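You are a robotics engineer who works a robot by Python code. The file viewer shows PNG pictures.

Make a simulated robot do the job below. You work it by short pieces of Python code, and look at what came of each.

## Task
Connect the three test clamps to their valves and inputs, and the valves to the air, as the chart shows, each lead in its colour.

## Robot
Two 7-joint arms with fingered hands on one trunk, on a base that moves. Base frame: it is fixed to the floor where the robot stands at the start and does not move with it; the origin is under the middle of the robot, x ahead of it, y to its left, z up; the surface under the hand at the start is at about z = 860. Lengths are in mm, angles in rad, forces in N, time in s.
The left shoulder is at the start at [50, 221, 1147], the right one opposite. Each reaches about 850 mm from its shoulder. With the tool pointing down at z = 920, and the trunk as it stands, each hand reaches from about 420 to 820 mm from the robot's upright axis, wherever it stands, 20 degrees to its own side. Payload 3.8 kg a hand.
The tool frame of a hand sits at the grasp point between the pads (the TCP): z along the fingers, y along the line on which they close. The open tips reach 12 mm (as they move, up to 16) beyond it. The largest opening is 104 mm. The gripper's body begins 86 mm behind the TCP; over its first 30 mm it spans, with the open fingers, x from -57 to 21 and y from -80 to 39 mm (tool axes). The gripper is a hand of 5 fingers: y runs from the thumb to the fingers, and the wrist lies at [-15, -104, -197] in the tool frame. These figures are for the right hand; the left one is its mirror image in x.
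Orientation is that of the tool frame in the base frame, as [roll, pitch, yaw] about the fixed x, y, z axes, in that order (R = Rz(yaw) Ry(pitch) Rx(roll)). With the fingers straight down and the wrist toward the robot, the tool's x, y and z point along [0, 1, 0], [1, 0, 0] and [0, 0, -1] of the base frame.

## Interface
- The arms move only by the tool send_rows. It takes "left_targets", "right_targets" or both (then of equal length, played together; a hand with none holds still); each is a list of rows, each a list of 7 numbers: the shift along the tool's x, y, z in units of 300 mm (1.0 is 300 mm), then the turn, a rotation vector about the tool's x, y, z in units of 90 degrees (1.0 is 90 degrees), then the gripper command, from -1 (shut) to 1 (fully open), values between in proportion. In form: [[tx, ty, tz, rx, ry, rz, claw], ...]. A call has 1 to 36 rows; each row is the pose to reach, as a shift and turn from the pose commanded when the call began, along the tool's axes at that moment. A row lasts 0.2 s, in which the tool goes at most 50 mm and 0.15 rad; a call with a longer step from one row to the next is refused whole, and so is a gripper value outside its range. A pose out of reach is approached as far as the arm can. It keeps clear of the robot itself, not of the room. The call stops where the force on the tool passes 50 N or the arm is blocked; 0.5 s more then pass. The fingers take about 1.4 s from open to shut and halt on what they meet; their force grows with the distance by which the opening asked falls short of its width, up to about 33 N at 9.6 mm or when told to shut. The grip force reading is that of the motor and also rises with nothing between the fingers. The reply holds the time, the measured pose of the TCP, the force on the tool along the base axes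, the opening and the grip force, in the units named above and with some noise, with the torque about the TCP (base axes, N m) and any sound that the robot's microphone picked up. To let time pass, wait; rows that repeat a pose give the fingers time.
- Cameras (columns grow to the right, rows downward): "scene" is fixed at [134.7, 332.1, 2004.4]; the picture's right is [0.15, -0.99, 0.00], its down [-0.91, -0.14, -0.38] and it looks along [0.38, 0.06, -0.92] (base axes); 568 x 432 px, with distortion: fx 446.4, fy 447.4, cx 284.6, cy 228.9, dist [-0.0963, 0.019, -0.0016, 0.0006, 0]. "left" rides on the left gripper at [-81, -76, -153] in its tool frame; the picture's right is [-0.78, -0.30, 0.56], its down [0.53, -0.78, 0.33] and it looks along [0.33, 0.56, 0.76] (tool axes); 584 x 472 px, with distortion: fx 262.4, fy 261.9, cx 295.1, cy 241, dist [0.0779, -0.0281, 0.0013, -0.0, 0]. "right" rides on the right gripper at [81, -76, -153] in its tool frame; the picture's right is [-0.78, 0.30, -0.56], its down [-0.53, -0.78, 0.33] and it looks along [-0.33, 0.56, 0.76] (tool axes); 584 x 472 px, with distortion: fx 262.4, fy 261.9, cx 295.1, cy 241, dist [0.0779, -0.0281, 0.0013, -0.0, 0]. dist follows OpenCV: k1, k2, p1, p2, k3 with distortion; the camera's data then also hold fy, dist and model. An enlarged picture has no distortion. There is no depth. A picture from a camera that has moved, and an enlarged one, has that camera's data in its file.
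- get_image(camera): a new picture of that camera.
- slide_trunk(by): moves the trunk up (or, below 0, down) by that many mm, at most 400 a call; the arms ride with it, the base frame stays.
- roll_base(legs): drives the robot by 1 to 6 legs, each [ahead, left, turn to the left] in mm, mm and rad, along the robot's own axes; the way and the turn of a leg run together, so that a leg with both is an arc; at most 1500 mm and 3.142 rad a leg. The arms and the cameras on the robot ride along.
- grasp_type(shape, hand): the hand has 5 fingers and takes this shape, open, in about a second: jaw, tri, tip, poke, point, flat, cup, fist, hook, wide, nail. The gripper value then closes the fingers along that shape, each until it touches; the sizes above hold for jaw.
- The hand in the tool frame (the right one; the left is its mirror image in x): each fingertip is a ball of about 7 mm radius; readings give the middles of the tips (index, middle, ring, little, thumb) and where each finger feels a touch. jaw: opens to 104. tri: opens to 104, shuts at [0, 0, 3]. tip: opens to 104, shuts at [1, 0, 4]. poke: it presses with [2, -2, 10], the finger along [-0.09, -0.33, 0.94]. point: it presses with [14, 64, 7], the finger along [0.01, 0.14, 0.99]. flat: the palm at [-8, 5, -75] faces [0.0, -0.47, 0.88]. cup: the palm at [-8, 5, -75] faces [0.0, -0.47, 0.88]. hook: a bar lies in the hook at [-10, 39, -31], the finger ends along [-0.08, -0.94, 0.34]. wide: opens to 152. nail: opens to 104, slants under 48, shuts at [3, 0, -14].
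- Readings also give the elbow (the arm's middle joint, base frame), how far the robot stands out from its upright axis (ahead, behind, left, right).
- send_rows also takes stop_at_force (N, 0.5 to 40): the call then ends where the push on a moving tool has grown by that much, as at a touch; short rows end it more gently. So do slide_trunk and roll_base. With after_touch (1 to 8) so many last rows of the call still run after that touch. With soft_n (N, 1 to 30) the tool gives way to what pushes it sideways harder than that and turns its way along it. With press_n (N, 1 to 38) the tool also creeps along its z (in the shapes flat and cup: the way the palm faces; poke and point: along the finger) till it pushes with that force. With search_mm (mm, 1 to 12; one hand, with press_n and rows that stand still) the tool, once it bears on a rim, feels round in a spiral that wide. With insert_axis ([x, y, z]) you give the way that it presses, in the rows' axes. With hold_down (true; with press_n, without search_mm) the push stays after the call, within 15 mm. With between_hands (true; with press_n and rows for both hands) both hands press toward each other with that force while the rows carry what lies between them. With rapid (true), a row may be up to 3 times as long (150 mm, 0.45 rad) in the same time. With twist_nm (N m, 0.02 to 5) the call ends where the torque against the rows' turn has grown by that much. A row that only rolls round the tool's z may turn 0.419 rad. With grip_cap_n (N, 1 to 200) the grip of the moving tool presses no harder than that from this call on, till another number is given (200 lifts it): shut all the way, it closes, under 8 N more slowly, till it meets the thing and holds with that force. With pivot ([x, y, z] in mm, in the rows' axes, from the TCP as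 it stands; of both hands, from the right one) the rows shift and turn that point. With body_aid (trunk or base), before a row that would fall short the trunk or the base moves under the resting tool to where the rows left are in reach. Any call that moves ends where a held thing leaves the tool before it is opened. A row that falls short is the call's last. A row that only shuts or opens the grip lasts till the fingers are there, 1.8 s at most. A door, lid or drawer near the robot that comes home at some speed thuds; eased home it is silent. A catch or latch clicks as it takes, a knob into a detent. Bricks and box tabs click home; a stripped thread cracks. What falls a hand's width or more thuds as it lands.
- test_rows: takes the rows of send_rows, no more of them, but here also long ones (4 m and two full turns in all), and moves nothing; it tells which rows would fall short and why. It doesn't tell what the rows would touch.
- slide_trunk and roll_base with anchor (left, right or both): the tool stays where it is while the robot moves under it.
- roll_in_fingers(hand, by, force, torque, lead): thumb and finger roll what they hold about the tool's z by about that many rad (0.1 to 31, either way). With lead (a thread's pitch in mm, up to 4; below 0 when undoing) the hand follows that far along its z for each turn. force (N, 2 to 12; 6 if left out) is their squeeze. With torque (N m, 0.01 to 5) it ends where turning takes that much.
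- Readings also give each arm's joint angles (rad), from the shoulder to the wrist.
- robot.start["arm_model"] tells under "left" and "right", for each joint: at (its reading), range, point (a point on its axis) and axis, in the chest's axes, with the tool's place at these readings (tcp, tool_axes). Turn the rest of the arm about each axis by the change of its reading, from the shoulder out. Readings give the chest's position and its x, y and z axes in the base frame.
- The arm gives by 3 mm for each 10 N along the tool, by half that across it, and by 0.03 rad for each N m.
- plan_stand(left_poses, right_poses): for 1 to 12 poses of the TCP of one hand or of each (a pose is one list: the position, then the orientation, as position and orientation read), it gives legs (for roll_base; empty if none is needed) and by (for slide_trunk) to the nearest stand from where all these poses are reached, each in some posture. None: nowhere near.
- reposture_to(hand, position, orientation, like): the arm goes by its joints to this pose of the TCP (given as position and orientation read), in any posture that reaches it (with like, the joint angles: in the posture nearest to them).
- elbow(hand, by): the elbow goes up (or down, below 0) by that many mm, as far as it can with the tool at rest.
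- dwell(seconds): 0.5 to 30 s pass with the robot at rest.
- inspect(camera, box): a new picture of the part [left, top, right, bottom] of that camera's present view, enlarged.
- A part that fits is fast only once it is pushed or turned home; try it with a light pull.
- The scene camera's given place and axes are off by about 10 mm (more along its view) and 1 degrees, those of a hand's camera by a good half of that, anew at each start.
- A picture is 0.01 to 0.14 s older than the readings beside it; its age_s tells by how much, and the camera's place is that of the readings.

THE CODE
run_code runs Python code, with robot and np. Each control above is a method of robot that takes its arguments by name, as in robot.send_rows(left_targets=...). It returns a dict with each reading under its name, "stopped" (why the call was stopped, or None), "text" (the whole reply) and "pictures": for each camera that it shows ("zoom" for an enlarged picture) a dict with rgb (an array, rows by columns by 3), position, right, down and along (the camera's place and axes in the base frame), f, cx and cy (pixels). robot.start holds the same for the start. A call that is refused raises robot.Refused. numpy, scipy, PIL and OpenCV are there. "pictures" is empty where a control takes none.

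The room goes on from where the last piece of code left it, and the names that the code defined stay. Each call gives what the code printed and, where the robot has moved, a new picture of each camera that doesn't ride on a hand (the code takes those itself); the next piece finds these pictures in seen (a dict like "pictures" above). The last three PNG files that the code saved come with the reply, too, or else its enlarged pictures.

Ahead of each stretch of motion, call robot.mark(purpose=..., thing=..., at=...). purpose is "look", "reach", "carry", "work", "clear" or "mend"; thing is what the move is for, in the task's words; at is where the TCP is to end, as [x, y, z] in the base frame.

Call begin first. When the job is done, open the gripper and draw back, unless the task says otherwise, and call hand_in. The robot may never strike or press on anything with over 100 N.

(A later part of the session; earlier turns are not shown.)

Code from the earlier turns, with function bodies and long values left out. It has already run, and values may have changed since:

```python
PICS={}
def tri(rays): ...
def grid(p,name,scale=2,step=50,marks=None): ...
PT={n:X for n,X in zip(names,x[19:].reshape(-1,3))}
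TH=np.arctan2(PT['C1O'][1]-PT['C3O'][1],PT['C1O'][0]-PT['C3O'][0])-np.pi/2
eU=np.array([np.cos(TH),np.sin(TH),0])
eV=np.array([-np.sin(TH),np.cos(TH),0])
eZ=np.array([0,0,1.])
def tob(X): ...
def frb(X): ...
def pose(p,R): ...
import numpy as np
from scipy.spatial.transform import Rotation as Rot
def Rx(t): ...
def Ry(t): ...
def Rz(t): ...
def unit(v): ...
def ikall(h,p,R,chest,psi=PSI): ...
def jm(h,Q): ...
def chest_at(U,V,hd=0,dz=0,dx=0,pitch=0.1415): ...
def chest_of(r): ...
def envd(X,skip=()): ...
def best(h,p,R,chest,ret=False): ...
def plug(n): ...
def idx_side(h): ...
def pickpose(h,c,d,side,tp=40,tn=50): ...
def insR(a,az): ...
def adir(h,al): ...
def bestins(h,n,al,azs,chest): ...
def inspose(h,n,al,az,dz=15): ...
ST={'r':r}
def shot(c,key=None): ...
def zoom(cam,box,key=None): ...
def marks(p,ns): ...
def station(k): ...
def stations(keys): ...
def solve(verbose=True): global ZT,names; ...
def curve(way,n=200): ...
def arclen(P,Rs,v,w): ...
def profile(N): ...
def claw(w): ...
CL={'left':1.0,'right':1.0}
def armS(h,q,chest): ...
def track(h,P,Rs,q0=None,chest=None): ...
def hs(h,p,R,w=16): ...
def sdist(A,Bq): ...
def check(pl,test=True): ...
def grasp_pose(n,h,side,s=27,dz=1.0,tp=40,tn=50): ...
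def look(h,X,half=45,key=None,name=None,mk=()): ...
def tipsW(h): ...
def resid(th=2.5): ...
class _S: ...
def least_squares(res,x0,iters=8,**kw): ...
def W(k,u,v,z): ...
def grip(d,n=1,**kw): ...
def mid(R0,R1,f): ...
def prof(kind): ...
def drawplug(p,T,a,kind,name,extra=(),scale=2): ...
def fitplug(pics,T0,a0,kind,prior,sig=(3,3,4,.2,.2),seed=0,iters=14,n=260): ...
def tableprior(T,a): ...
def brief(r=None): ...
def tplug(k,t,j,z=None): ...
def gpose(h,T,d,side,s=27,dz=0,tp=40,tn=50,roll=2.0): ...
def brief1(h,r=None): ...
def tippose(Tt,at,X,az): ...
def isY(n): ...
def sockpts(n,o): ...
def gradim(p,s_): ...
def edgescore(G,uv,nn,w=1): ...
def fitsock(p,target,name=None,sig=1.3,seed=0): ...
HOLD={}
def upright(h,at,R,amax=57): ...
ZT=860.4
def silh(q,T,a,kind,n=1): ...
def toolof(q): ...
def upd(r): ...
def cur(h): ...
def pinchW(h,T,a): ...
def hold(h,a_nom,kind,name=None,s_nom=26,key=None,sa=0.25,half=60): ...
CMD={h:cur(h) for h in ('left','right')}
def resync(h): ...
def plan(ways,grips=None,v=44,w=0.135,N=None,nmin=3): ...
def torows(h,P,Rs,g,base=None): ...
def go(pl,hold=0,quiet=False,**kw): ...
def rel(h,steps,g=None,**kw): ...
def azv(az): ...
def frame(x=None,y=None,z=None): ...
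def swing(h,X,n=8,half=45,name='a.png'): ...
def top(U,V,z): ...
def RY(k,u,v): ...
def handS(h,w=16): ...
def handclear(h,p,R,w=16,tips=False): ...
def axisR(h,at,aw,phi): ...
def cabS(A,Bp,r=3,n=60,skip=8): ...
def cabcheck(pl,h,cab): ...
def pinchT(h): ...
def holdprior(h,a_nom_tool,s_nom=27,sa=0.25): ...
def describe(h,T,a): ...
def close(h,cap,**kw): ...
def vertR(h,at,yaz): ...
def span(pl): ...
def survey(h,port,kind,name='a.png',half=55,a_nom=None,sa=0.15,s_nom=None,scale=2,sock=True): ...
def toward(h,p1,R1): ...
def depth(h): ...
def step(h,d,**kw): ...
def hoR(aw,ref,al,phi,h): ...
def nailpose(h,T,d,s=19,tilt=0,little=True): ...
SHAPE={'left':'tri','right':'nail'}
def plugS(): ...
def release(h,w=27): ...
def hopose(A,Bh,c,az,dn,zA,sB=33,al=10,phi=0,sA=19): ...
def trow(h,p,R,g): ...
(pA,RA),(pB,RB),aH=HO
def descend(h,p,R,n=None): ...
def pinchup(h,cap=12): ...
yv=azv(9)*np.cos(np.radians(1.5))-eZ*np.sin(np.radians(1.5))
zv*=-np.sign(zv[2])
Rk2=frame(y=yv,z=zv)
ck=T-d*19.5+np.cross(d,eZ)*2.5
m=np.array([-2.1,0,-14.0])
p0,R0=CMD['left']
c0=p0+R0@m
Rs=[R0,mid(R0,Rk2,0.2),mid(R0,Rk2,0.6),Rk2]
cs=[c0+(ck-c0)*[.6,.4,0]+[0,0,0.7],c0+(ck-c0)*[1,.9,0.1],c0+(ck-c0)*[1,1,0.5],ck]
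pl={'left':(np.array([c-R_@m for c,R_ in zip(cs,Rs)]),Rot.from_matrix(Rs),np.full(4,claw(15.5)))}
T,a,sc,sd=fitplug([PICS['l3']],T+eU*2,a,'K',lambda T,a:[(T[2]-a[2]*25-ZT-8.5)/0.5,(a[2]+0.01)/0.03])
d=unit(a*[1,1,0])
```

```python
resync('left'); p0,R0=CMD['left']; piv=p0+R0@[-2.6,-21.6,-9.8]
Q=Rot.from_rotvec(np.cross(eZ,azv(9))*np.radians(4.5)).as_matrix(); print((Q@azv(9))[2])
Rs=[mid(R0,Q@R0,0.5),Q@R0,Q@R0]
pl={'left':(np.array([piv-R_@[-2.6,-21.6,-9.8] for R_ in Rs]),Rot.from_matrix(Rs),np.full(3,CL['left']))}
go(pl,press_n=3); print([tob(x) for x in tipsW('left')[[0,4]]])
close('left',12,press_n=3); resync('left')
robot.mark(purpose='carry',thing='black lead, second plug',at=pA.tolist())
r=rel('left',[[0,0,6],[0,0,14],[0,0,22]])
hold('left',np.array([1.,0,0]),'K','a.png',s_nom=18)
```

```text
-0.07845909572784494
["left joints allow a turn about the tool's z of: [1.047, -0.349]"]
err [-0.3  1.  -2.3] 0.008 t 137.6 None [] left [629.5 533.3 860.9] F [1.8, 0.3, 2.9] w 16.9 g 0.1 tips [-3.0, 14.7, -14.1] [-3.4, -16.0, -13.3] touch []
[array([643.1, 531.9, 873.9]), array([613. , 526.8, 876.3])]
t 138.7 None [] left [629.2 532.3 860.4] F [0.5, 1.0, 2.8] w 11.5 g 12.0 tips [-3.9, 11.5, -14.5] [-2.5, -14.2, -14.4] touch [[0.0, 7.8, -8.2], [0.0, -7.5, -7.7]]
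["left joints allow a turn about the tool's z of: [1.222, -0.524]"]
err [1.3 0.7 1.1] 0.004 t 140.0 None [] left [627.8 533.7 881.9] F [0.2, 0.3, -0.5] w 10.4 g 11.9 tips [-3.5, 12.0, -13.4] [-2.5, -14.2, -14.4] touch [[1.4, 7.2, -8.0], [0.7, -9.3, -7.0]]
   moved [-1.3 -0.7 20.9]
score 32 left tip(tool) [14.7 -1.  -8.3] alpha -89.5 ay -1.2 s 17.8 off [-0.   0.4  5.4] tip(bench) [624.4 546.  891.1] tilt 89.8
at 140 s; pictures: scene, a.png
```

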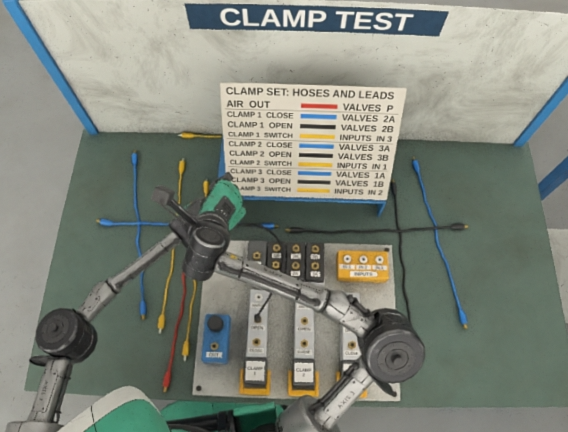

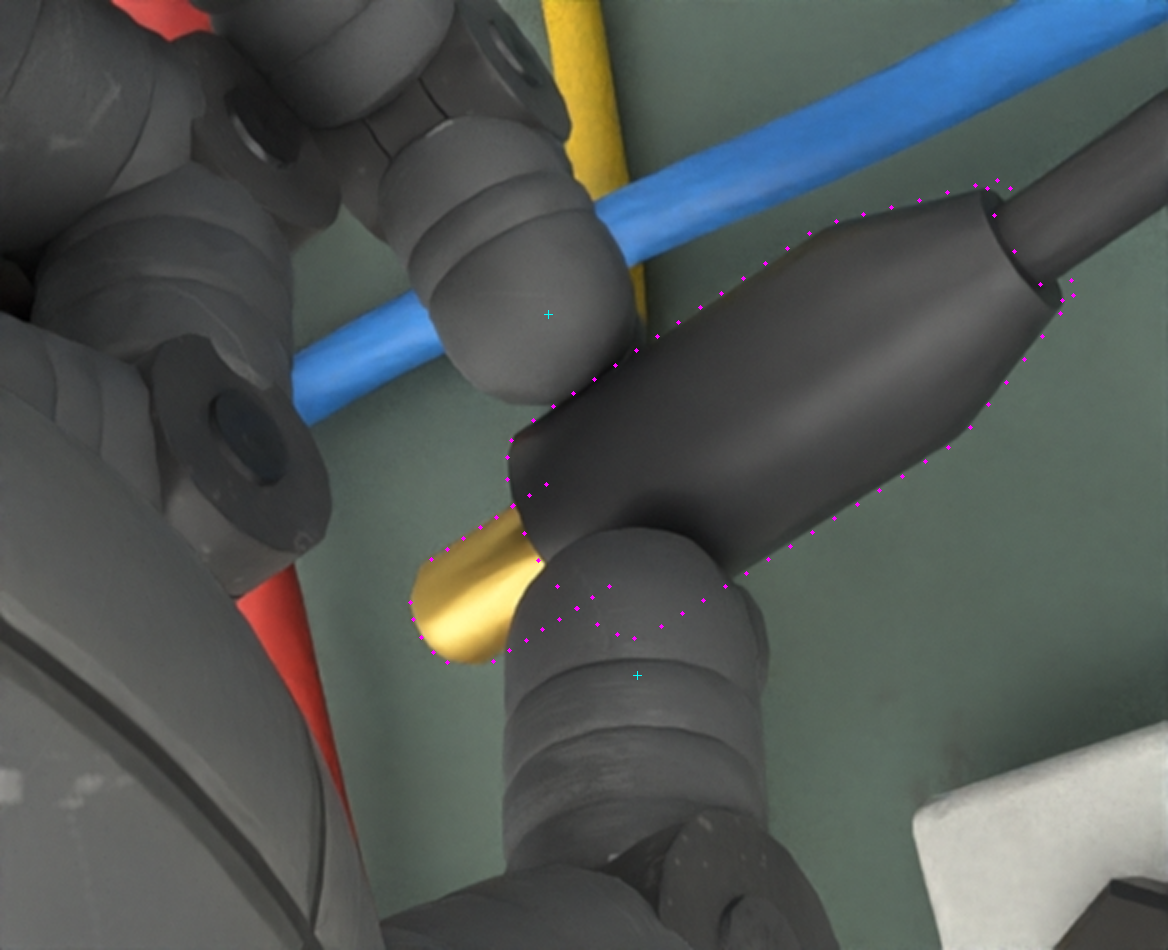

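```python
robot.mark(purpose='carry',thing='black lead, second plug',at=pA.tolist())
upd(robot.grasp_type(shape='tri',hand='right')); SHAPE['right']='tri'; CL['right']=1.0
def takepose(A,pA,RA,Bh,sB=33,al=10,back=0,phi=0):
    Tt,at=HOLD[A]; a=RA@at; T=pA+RA@Tt; RB=hoR(a,RA[:,2],al,phi,Bh); return T-a*(sB+back)-RB@[0,0,3.],RB
pS,RS=takepose('left',pA,RA,'right',back=60)
pl=plan({'left':[(CMD['left'][0]+[0,0,110]+eV*15,mid(CMD['left'][1],RA,0.3)),(pA,RA)],'right':[(pS-aH*25,RS)]},{'right':claw(32)})
check(pl)
```

```text
left N 15 clear 0 (32.2, 'plate', [-2.0, -15.0, -15.0]) track (0.74, 0.33, 63) [1.14, 0.34, -1.16, 1.65, -1.03, -0.71, 2.63]
right N 15 clear 0 (99.0, 'table', [8.5, 55.57142857142857, 3.0]) track (0.0, 0.5, 102) [2.37, 0.87, -1.67, 1.94, 1.25, -1.51, 2.16]
arm-arm 5 48
every row is in reach
left fingertips at the last pose, as now bent (base frame): [[555.0, 627.0, 1158.0], [517.0, 652.0, 1140.0], [517.0, 664.0, 1127.0], [518.0, 673.0, 1118.0], [544.0, 614.0, 1138.0]]
right fingertips at the last pose, as now bent (base frame): [[564.0, 524.0, 1223.0], [558.0, 512.0, 1211.0], [475.0, 507.0, 1247.0], [468.0, 498.0, 1245.0], [463.0, 582.0, 1219.0]]
at 142 s; pictures: scene
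```

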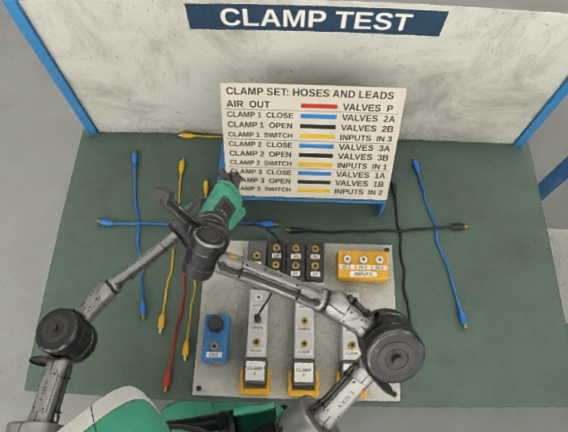

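```python
pS,RS=takepose('left',pA,RA,'right',back=55)
pl=plan({'left':[(CMD['left'][0]+[0,0,110]+eV*20,mid(CMD['left'][1],RA,0.3)),(pA,RA)],'right':[(pS,RS)]},{'right':claw(32)})
P_,R_,g_=pl['right']; f=np.clip((np.arange(len(P_))+1-7)/(len(P_)-7),0,1); f=f*f*(3-2*f); P_[:]=CMD['right'][0]+np.outer(f,pS-CMD['right'][0])
check(pl,test=False); go(pl)
def heldW(h): p,R=cur(h); return p+R@HOLD[h][0],R@HOLD[h][1]
hold('left',HOLD['left'][1],'K','a.png',s_nom=18)
T,a=heldW('left'); z=look('right',T-a*40,70,'r3'); drawplug(z,T,a,'K','b.png',list(tipsW('right')[[0,1,4]]))
grid(shot('right'),'c.png')
```

```text
left N 15 clear 0 (32.2, 'plate', [-2.0, -15.0, -15.0]) track (0.75, 0.34, 63) [1.14, 0.34, -1.16, 1.65, -1.03, -0.71, 2.63]
right N 15 clear 0 (99.0, 'table', [8.5, 55.57142857142857, 3.0]) track (0.01, 0.49, 102) [2.29, 0.82, -1.66, 1.91, 1.19, -1.49, 2.19]
arm-arm 5 51
["left joints allow a turn about the tool's z of: [6.283, -2.618]", "right joints allow a turn about the tool's z of: [1.222, -4.538]"]
err [  3.  -11.5  94.4] 0.793 t 146.0 stopped in row 10 (left hand): the held thing left the tool; the commanded pose is now the measured one [] left [ 631.2  552.1 1055.1] F [-0.2, 0.1, 0.0] w 0.1 g 4.4 tips [-3.6, 4.1, -13.1] [-2.9, -6.8, -15.5] touch []
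err [ 29.4  30.8 -33.5] 0.018 t 146.0 stopped in row 10 (left hand): the held thing left the tool; the commanded pose is now the measured one [] right [ 561.5  472.3 1232.1] F [-0.6, 0.3, -0.5] w 39.3 g 3.1 tips [8.7, 25.9, 4.1] [-0.2, -29.1, 3.0] touch []
score 11 left tip(tool) [ 11.7   1.9 -22.7] alpha -119.5 ay 9.6 s 17.4 off [-0.   0.3  0. ] tip(bench) [ 619.8  574.2 1065.3] tilt 89.6
at 146 s; pictures: scene, a.png, b.png, c.png
```

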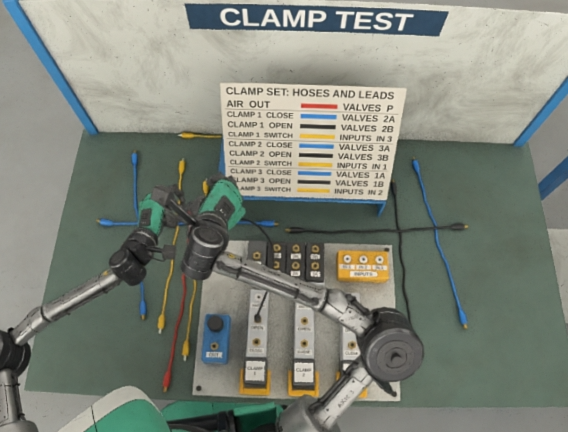

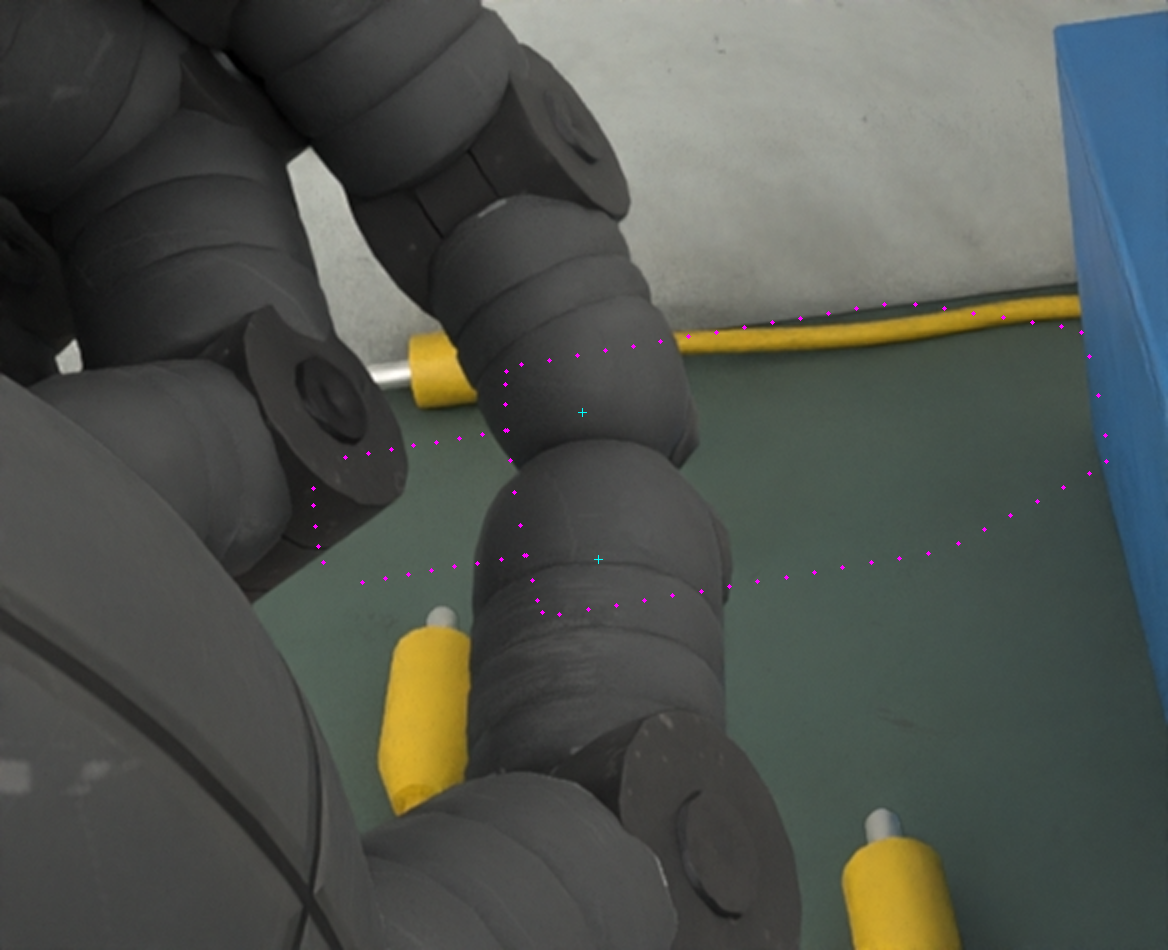

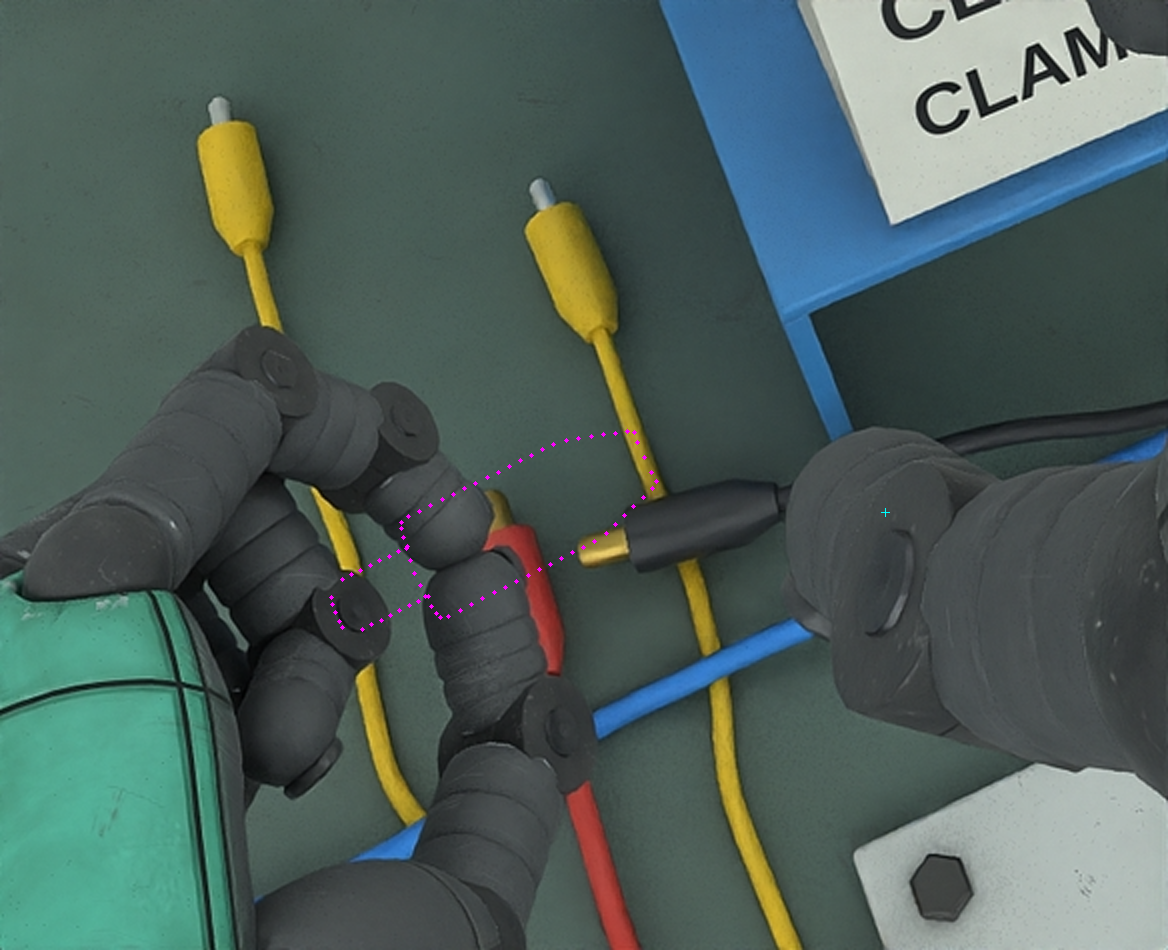

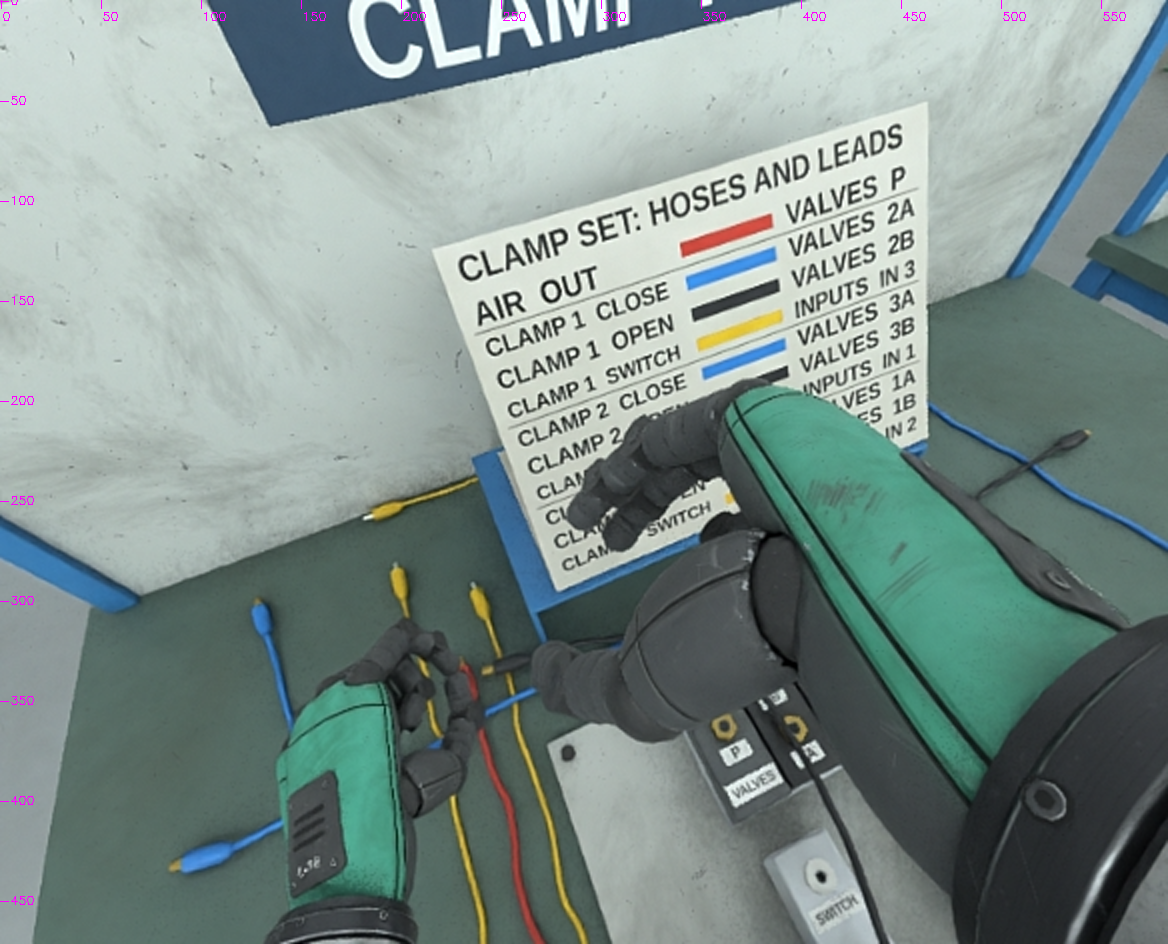

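```python
print(ST['r']['text'][:600])
z=zoom('scene',[160,170,300,276],'s1'); grid(z,'a.png')
z=look('left',frb([685,545,870]),70,'l1','b.png')
grid(shot('left'),'c.png')
```

```text
time: 146.0
left_position: [559.7, 624.5, 1055.1]
left_orientation: [2.535, 0.529, 1.607]
left_ft_force: [-0.2, 0.1, 0.0]
left_ft_torque: [-0.01, 0.04, -0.01]
left_width: 0.1
left_grip_force: 4.4
left_shape: nail
left_fingertips: [[-3.6, 4.1, -13.1], [9.4, -3.5, -46.8], [25.3, -7.4, -54.8], [36.0, -7.5, -62.3], [-2.9, -6.8, -15.5]]
left_joint angles: [1.442, 0.433, -1.309, 1.73, 0.284, -0.918, 1.66]
left_elbow: [142.1, 925.3, 1081.2]
right_position: [500.2, 536.8, 1232.1]
right_orientation: [3.137, -0.696, 0.99]
right_ft_force: [-0.6, 0.3, -0.5]
right_ft_torque: [0.02, 0.0, 0.02]
right_width:
at 146 s; pictures: a.png, b.png, c.png
```

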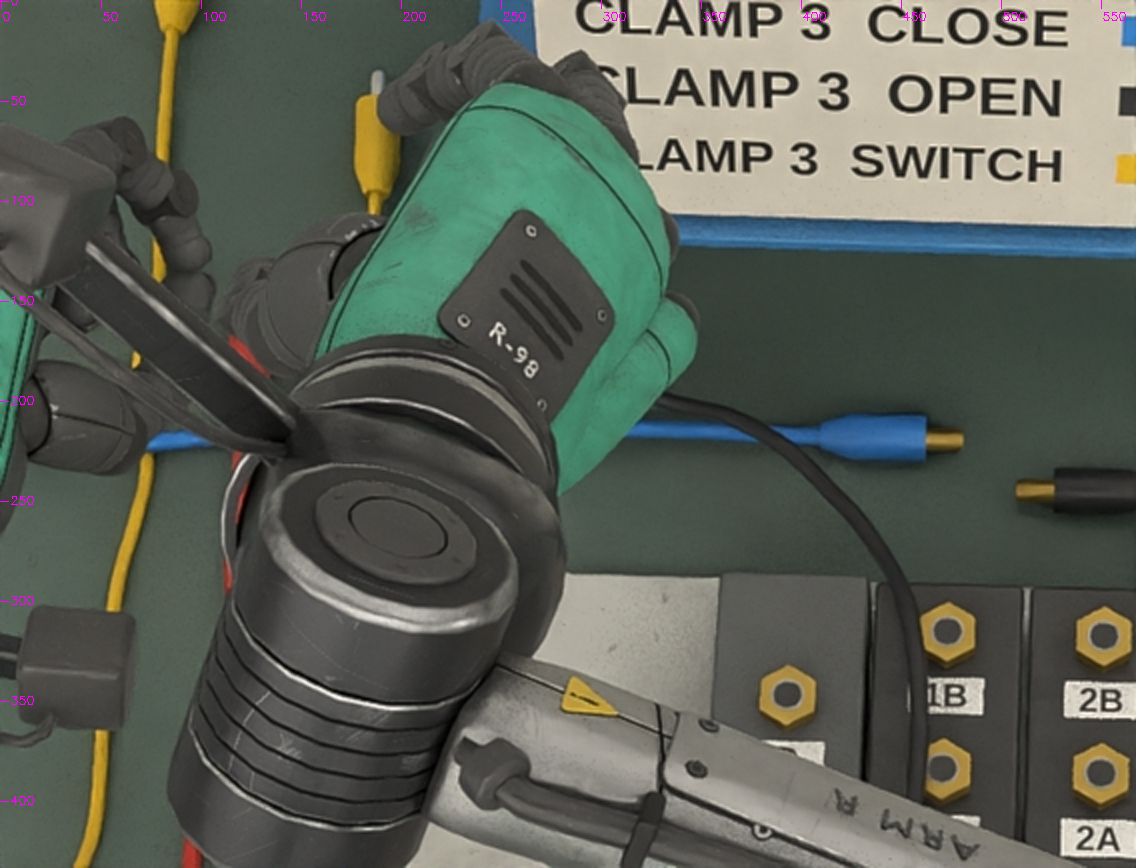

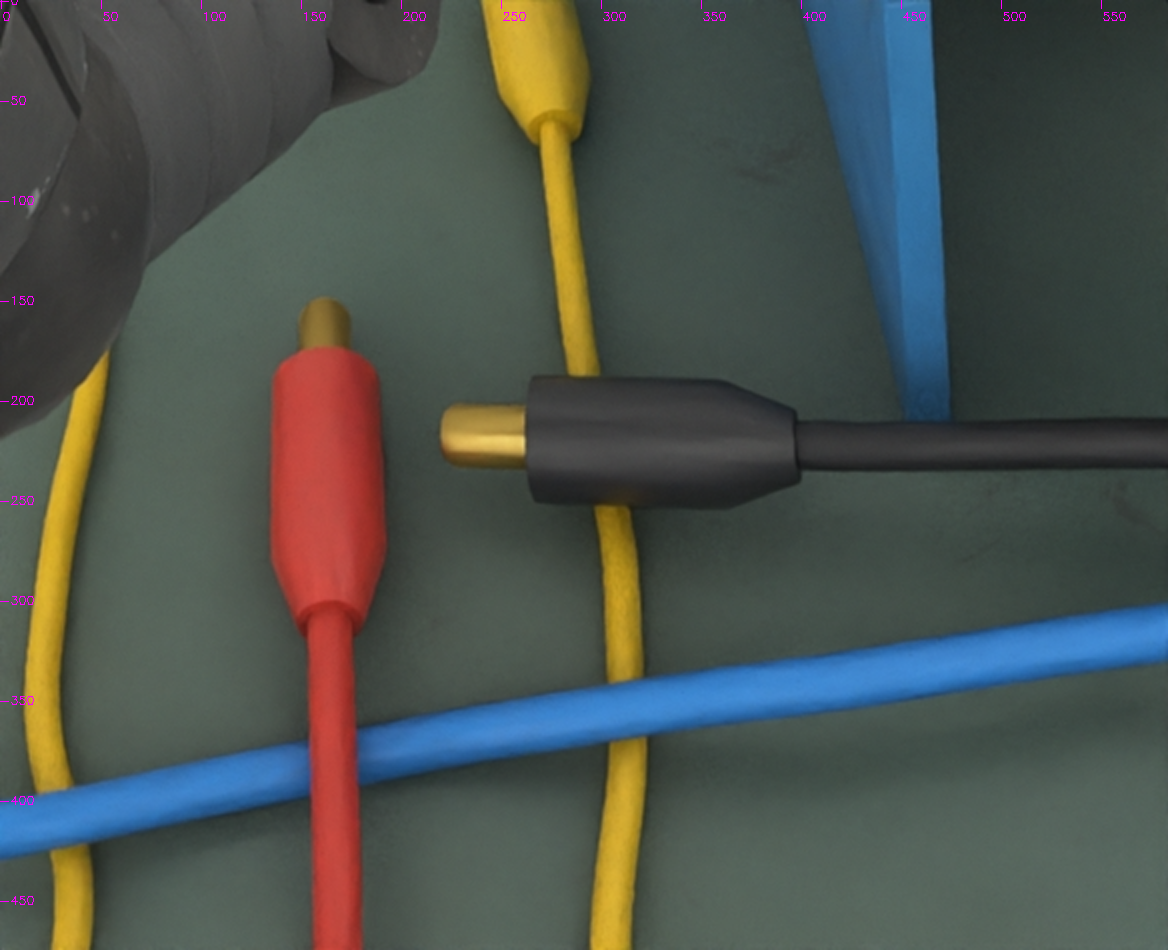

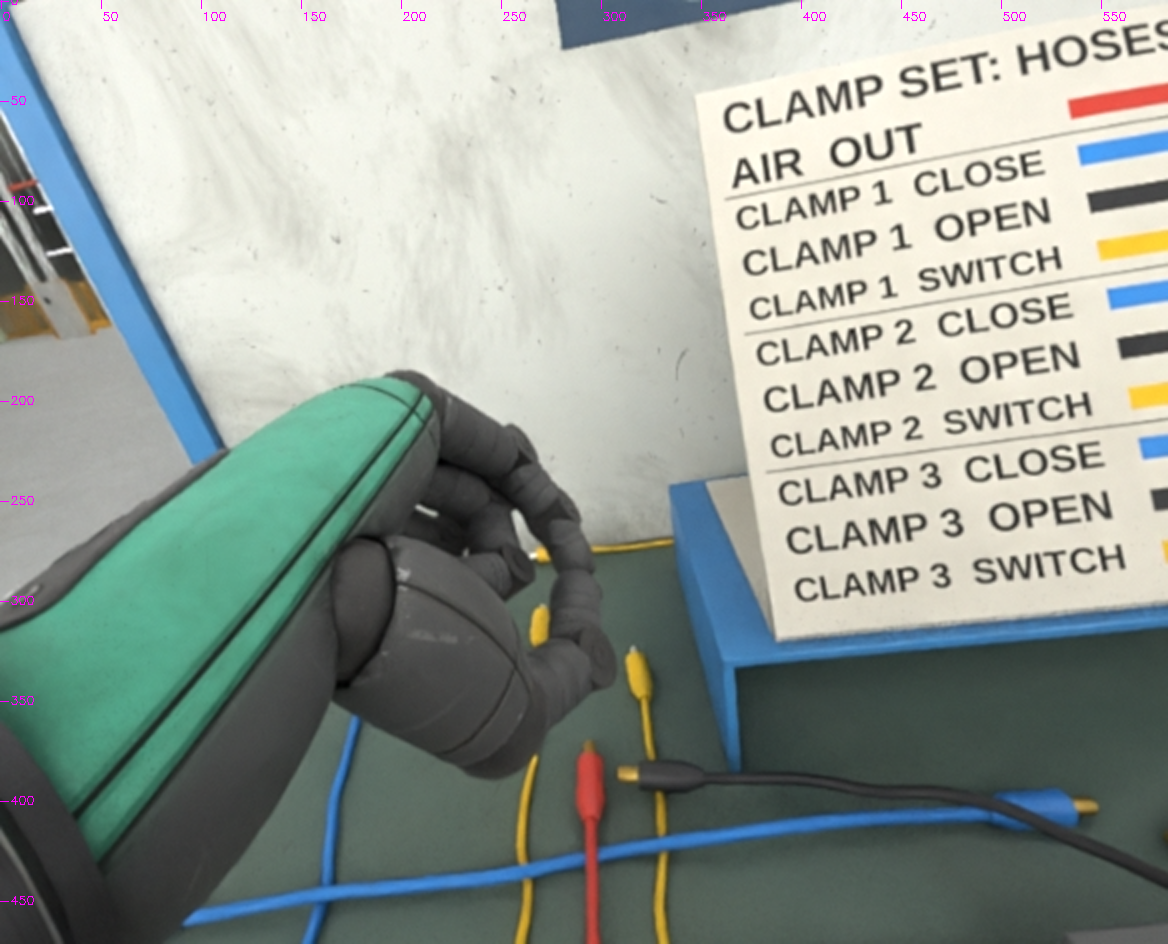

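```python
T0,e=tri([RY('l1',441,435),RY('r3',579,553)]); J0,e2=tri([RY('l1',797,446),RY('r3',779,501)]); print(tob(T0),tob(J0),e,e2,np.linalg.norm(T0-J0))
T,a,sc,sd=fitplug([PICS['l1']],W('l1',441,435,872.5),unit(W('l1',441,435,872.5)-W('l1',797,446,873)),'K',lambda T,a:[(T[2]-a[2]*23-ZT-12.5)/1.0,a[2]/0.2]); print(tob(T),tob(a*100),sc,np.degrees(np.arctan2(*tob(a)[[1,0]])))
drawplug(PICS['l1'],T,a,'K','a.png')
d=unit(a*[1,1,0]); Tp,dp=T.copy(),d.copy()
for u,v in ((565,230),(583,370),(613,510),(622,650)): X_=W('l1',u,v,862.7); print(tob(X_),'s %.1f side %.1f'%((T-X_)@d,(X_-T)@np.cross(d,eZ)))
p,R=nailpose('left',T,d,20,0); print(tob(p),handclear('left',p,R,26))
at=adir('right',10); Ri=vertR('right',at,-20); pi_=PT['2B']-Ri@(np.array([0,0,3.])+at*33)
for U,V,hd in [(0,531,.2),(0,531,.1),(0,531,0),(0,531,-.1),(0,480,0.1),(0,480,0),(0,480,-.1),(0,430,0),(20,480,0)]:
    c_=chest_at(U,V,hd); print(U,V,hd,'pick %.2f'%best('left',p,R,c_),'ho %.2f %.2f'%(best('left',pA,RA,c_),best('right',pB,RB,c_)),'2B %.2f'%best('right',pi_,Ri,c_))
print(robot.test_rows(left_targets=[trow('left',p,R,-0.5)])['text'])
```

```text
[689.9 564.1 877.1] [680.  516.2 881.2] [0.6035397165348002, 0.6035397165347948] [0.8254155644892666, 0.8254155644892158] 49.01796994641135
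[695.3 564.7 869.6] [ 21.1  97.1 -10.8] 41.02176538598547 77.74377290361285
[733.1 544.8 862.7] s 11.4 side 41.2
[708.5 544.5 862.7] s 16.9 side 17.1
[686.5 542.6 862.7] s 23.5 side -3.9
[667.4 543.6 862.7] s 26.5 side -22.8
[691.5 547.3 853.6] (13.1, 'table', [-2.0, -44.0, -30.0])
0 531 0.2 pick 0.05 ho 0.73 0.63 2B 0.50
0 531 0.1 pick 0.41 ho 0.72 0.65 2B 0.56
0 531 0 pick 0.62 ho 0.67 0.72 2B 0.60
0 531 -0.1 pick 0.80 ho 0.58 0.71 2B 0.62
0 480 0.1 pick 0.54 ho 0.72 0.66 2B 0.52
0 480 0 pick 0.73 ho 0.62 0.69 2B 0.59
0 480 -0.1 pick 0.88 ho 0.53 0.56 2B 0.60
0 430 0 pick 0.79 ho 0.59 0.54 2B 0.57
20 480 0 pick 0.83 ho 0.54 0.68 2B 0.56
every row is in reach
left fingertips at the last pose, as now bent (base frame): [[626.0, 624.0, 868.0], [619.0, 637.0, 903.0], [617.0, 653.0, 910.0], [617.0, 664.0, 917.0], [615.0, 626.0, 870.0]]
at 146 s; pictures: scene, a.png
```

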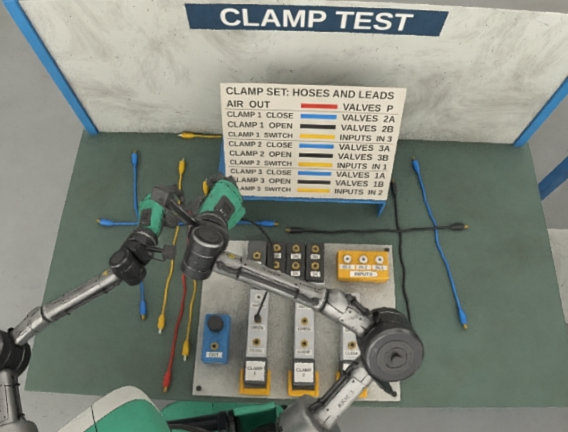

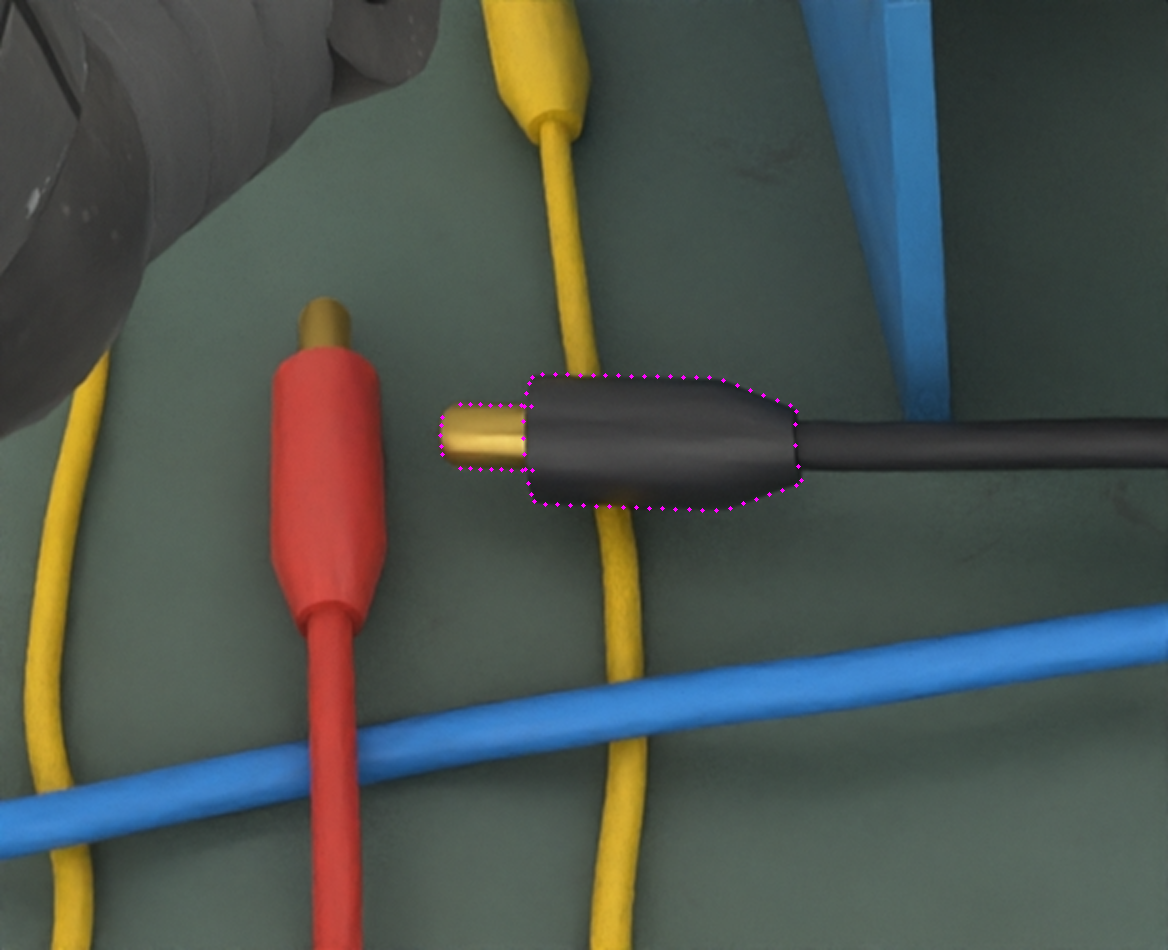

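```python
robot.mark(purpose='mend',thing='black lead, second plug (slipped out)',at=p.tolist())
hd=ST['r']['robot x, y, heading'][2]-TH
r=upd(robot.roll_base(legs=[[0,0,-hd]],anchor='both')); brief(); print(r['robot x, y, heading'],r['stands out'])
resync('left'); resync('right'); ch=chest_of(ST['r'])
pk,Rk=nailpose('left',Tp,dp,20,0); pk[2]=872.5-12.5
pl=plan({'left':[(pk+[0,0,100]-eU*20,mid(CMD['left'][1],Rk,0.85)),(pk+[0,0,30],Rk)]},{'left':claw(26)}); check(pl)
```

```text
t 148.2 stopped None [] chest [-54.1, 528.6, 1155.5]
  left bench [ 630.1  550.8 1054.7] F [0.2, -0.8, -0.6] w 0.1 g 11.8 q [1.38, 0.71, -1.24, 1.92, 0.26, -1.0, 1.71] 
     tips [-4.3, 2.7, -14.2] [-2.9, -6.8, -15.5] touch []
  right bench [ 560.7  472.9 1232. ] F [1.1, 0.2, -0.4] w 35.1 g 0.1 q [2.36, 0.67, -1.65, 1.82, 1.31, -1.39, 2.12] 
     tips [9.3, 25.2, 3.8] [-0.2, -26.0, 3.1] touch []
[-63.3, 525.3, 0.106] [655.0, 334.0, 461.0, 444.0]
left N 10 clear 9 (26.4, 'riser', [-7.0, 33.13636363636363, -60.0]) track (0.35, 0.6, 75) [1.45, 0.23, -1.31, 1.02, 0.89, -1.07, 0.63]
arm-arm 3 39
every row is in reach
left fingertips at the last pose, as now bent (base frame): [[624.0, 622.0, 904.0], [619.0, 635.0, 948.0], [619.0, 652.0, 955.0], [620.0, 664.0, 961.0], [614.0, 624.0, 905.0]]
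at 148 s; pictures: scene
```

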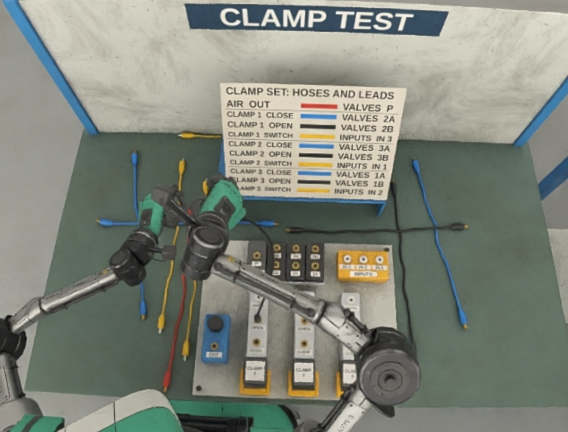

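```python
pl=plan({'left':[(pk+[0,0,90]-eU*25,mid(CMD['left'][1],Rk,0.7)),(pk+[0,0,30],Rk)]},{'left':claw(26)}); go(pl)
z=look('left',Tp-dp*20+[0,0,10],60,'l2')
T,a,sc,sd=fitplug([z,PICS['l1']],Tp,dp,'K',lambda T,a:[(T[2]-a[2]*23-ZT-12.5)/4.0,a[2]/0.2]); print(tob(T),tob(a*100),sc,sd)
T,a,sc,sd=fitplug([z],T,a,'K',lambda T,a:[(T[2]-a[2]*23-ZT-12.5)/1.0,a[2]/0.2]); print(tob(T),tob(a*100),sc)
d=unit(a*[1,1,0]); pk,Rk=nailpose('left',T,d,20,0); pk[2]=(T-a*20)[2]-12.5
tw=np.array(ST['r']['left_fingertips'])[[0,4]]@Rk.T+pk; print(tob(pk),tob(tw[0]),tob(tw[1]))
drawplug(z,T,a,'K','a.png',[np.r_[x[:2],862.7] for x in tw])
```

```text
["left joints allow a turn about the tool's z of: [0.873, -0.873]"]
err [-1.5  0.6  0.2] 0.001 t 150.4 None [] left [693.4 545.3 890. ] F [-0.2, 0.3, 0.3] w 25.2 g 0.1 tips [-2.0, 20.4, -13.5] [-2.5, -21.0, -14.8] touch []
[696.7 565.2 868.1] [18.3 98.1 -6.9] 64.45526386308629 [0.2 0.2 0.1 0.  0. ]
[695.7 564.4 870.5] [19.3 97.8 -8.3] 28.14238899058904
[692.3 546.9 859.7] [711.9 541.  873.2] [671.2 548.6 874.5]
at 150 s; pictures: scene, a.png
```

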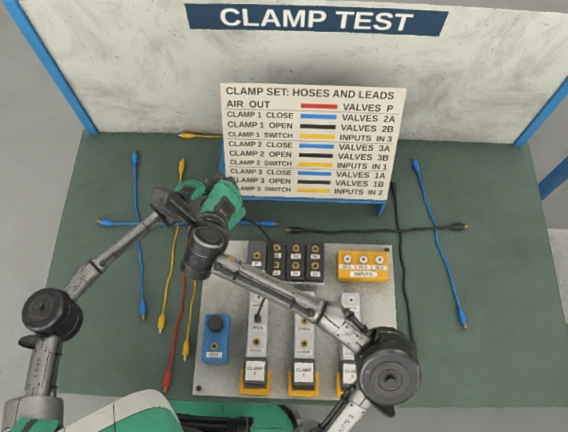

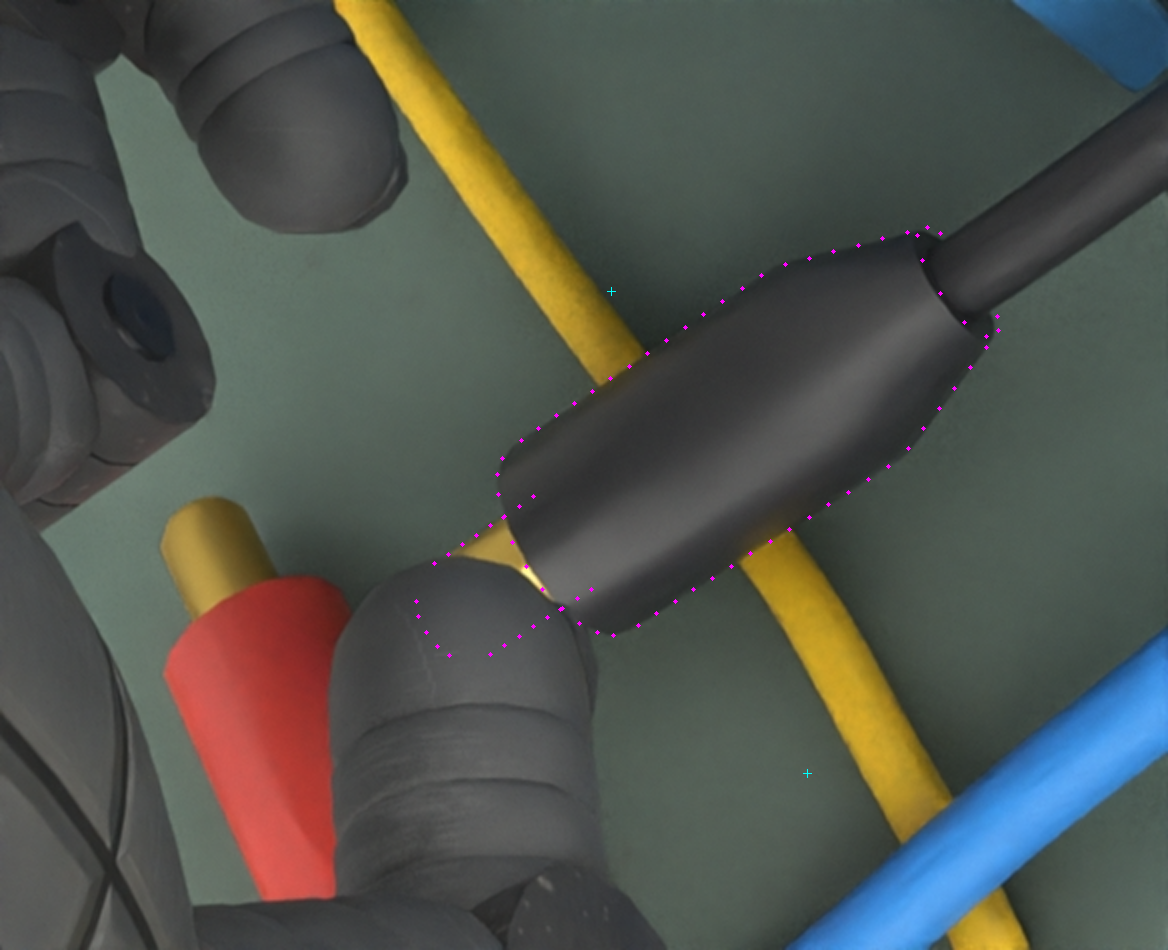

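```python
pk,Rk=nailpose('left',T+eU*0.5,d,21,0); pk[2]=861.5
p1,R1=toward('left',pk,Rk); go(plan({'left':[(p1,R1)]},{'left':claw(22)},v=16))
r=upd(robot.send_rows(left_targets=[[0,0,0,0,0,0,CL['left']]]*5,press_n=4)); brief1('left'); print([tob(x) for x in tipsW('left')[[0,4]]])
z=look('left',T-d*20,60,'l3')
T,a,sc,sd=fitplug([z],T,a,'K',lambda T,a:[(T[2]-a[2]*23-ZT-11)/2.0,a[2]/0.2]); print(tob(T),tob(a*100),sc); describe('left',T,a)
drawplug(z,T,a,'K','a.png',list(tipsW('left')[[0,4]]))
```

```text
["left joints allow a turn about the tool's z of: [0.873, -0.873]"]
err [-0.4 -0.9  0.1] 0.005 t 151.7 None [] left [693.7 547.  861.8] F [0.5, 0.9, -0.2] w 22.4 g 0.1 tips [-2.3, 19.7, -13.5] [-2.4, -19.5, -15.1] touch []
t 153.0 None [] left [694.2 545.9 857.5] F [0.5, -0.4, 2.9] w 22.7 g 0.1 tips [-2.3, 19.7, -13.5] [-2.4, -19.5, -15.1] touch []
[array([710.7, 540.6, 869.8]), array([672.2, 548.3, 871.4])]
[695.9 566.5 868.6] [18.8 98.  -6. ] 45.494315024371865
left tip(tool) [ 20.1   0.1 -12.4] alpha -86.5 ay -0.6 s 22.6 off [-0.   0.2  0.6] tip(bench) [695.9 566.5 868.6] tilt 86.6
at 153 s; pictures: scene, a.png
```

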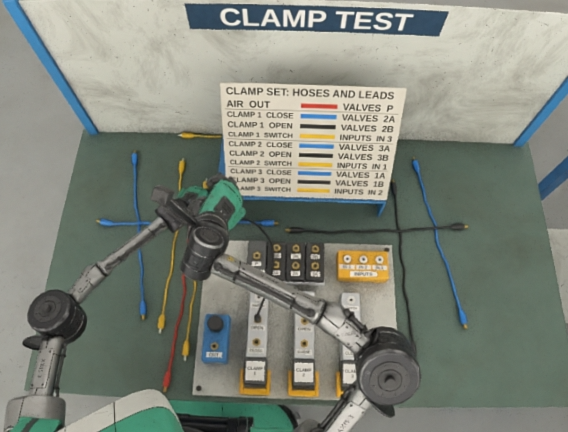

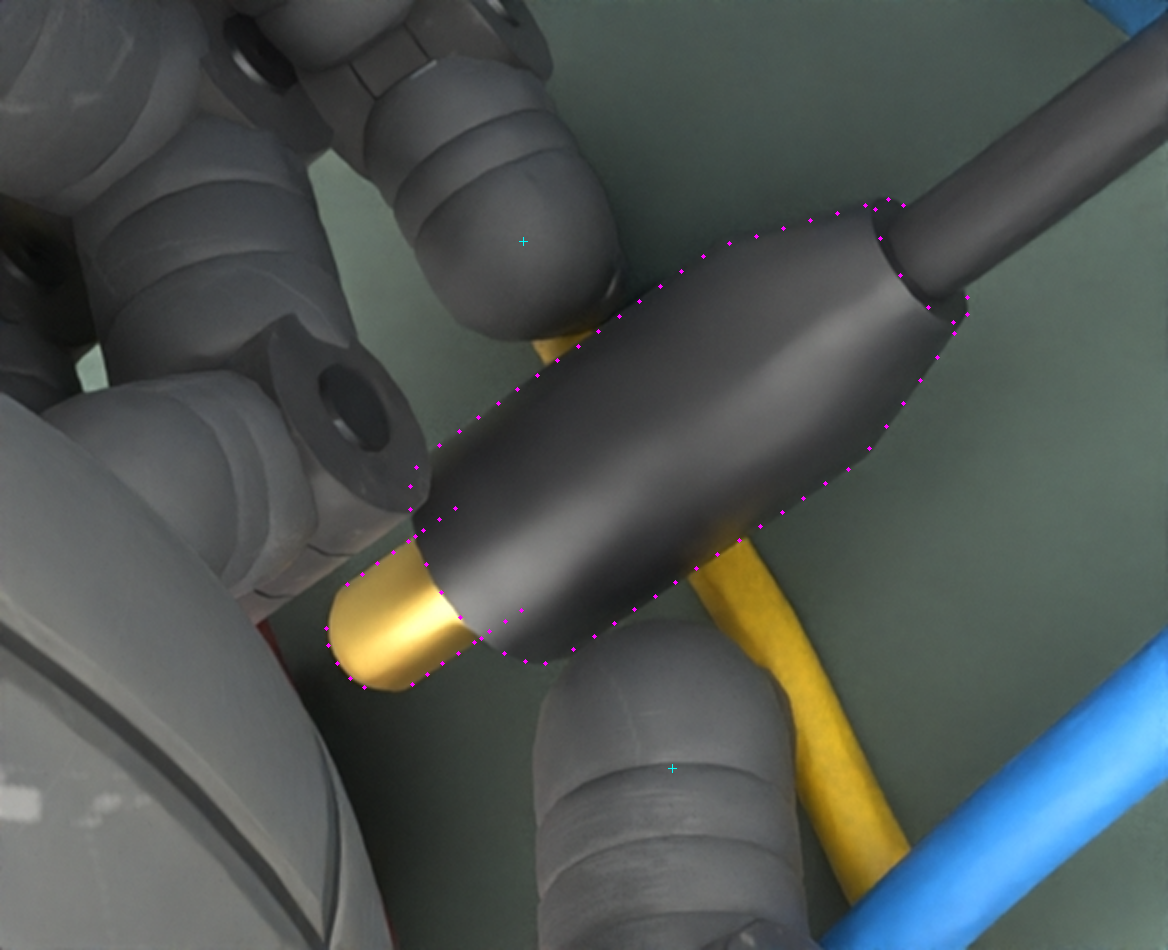

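```python
r=upd(robot.send_rows(left_targets=[[2.3/300,0,0,0,0,0,CL['left']]]*2,press_n=4)); brief1('left')
close('left',12,press_n=4); resync('left')
robot.mark(purpose='carry',thing='black lead, second plug',at=pA.tolist())
r=rel('left',[[0,0,7],[0,0,15],[0,0,24]])
hold('left',np.array([1.,0,0]),'K','a.png',s_nom=20)
```

```text
t 153.9 None [] left [692.6 547.9 857.6] F [0.7, -0.6, 2.1] w 21.9 g 0.1 tips [-3.1, 17.9, -14.3] [-2.8, -19.0, -14.7] touch []
t 155.2 None [] left [693.2 547.5 856.2] F [0.0, 0.6, 1.8] w 11.4 g 12.4 tips [-3.6, 10.4, -13.5] [-3.4, -14.3, -16.0] touch [[-4.1, 7.3, -14.9], [-2.9, -9.4, -17.5]]
["left joints allow a turn about the tool's z of: [0.873, -0.873]"]
err [-1.5 -0.4  1.9] 0.002 t 156.4 None [] left [694.3 547.9 878.4] F [-0.6, 0.5, 0.0] w 8.1 g 11.8 tips [-5.4, 10.6, -12.7] [-2.1, -13.8, -15.2] touch [[-6.0, 7.1, -15.0], [-3.0, -8.2, -16.3]]
   moved [ 1.5  0.4 22.1]
score 38 left tip(tool) [ 16.    2.9 -13.7] alpha -84.8 ay 7.2 s 20.1 off [-0.1  2.  -1.5] tip(bench) [699.2 564.5 892. ] tilt 85.0
at 156 s; pictures: scene, a.png
```

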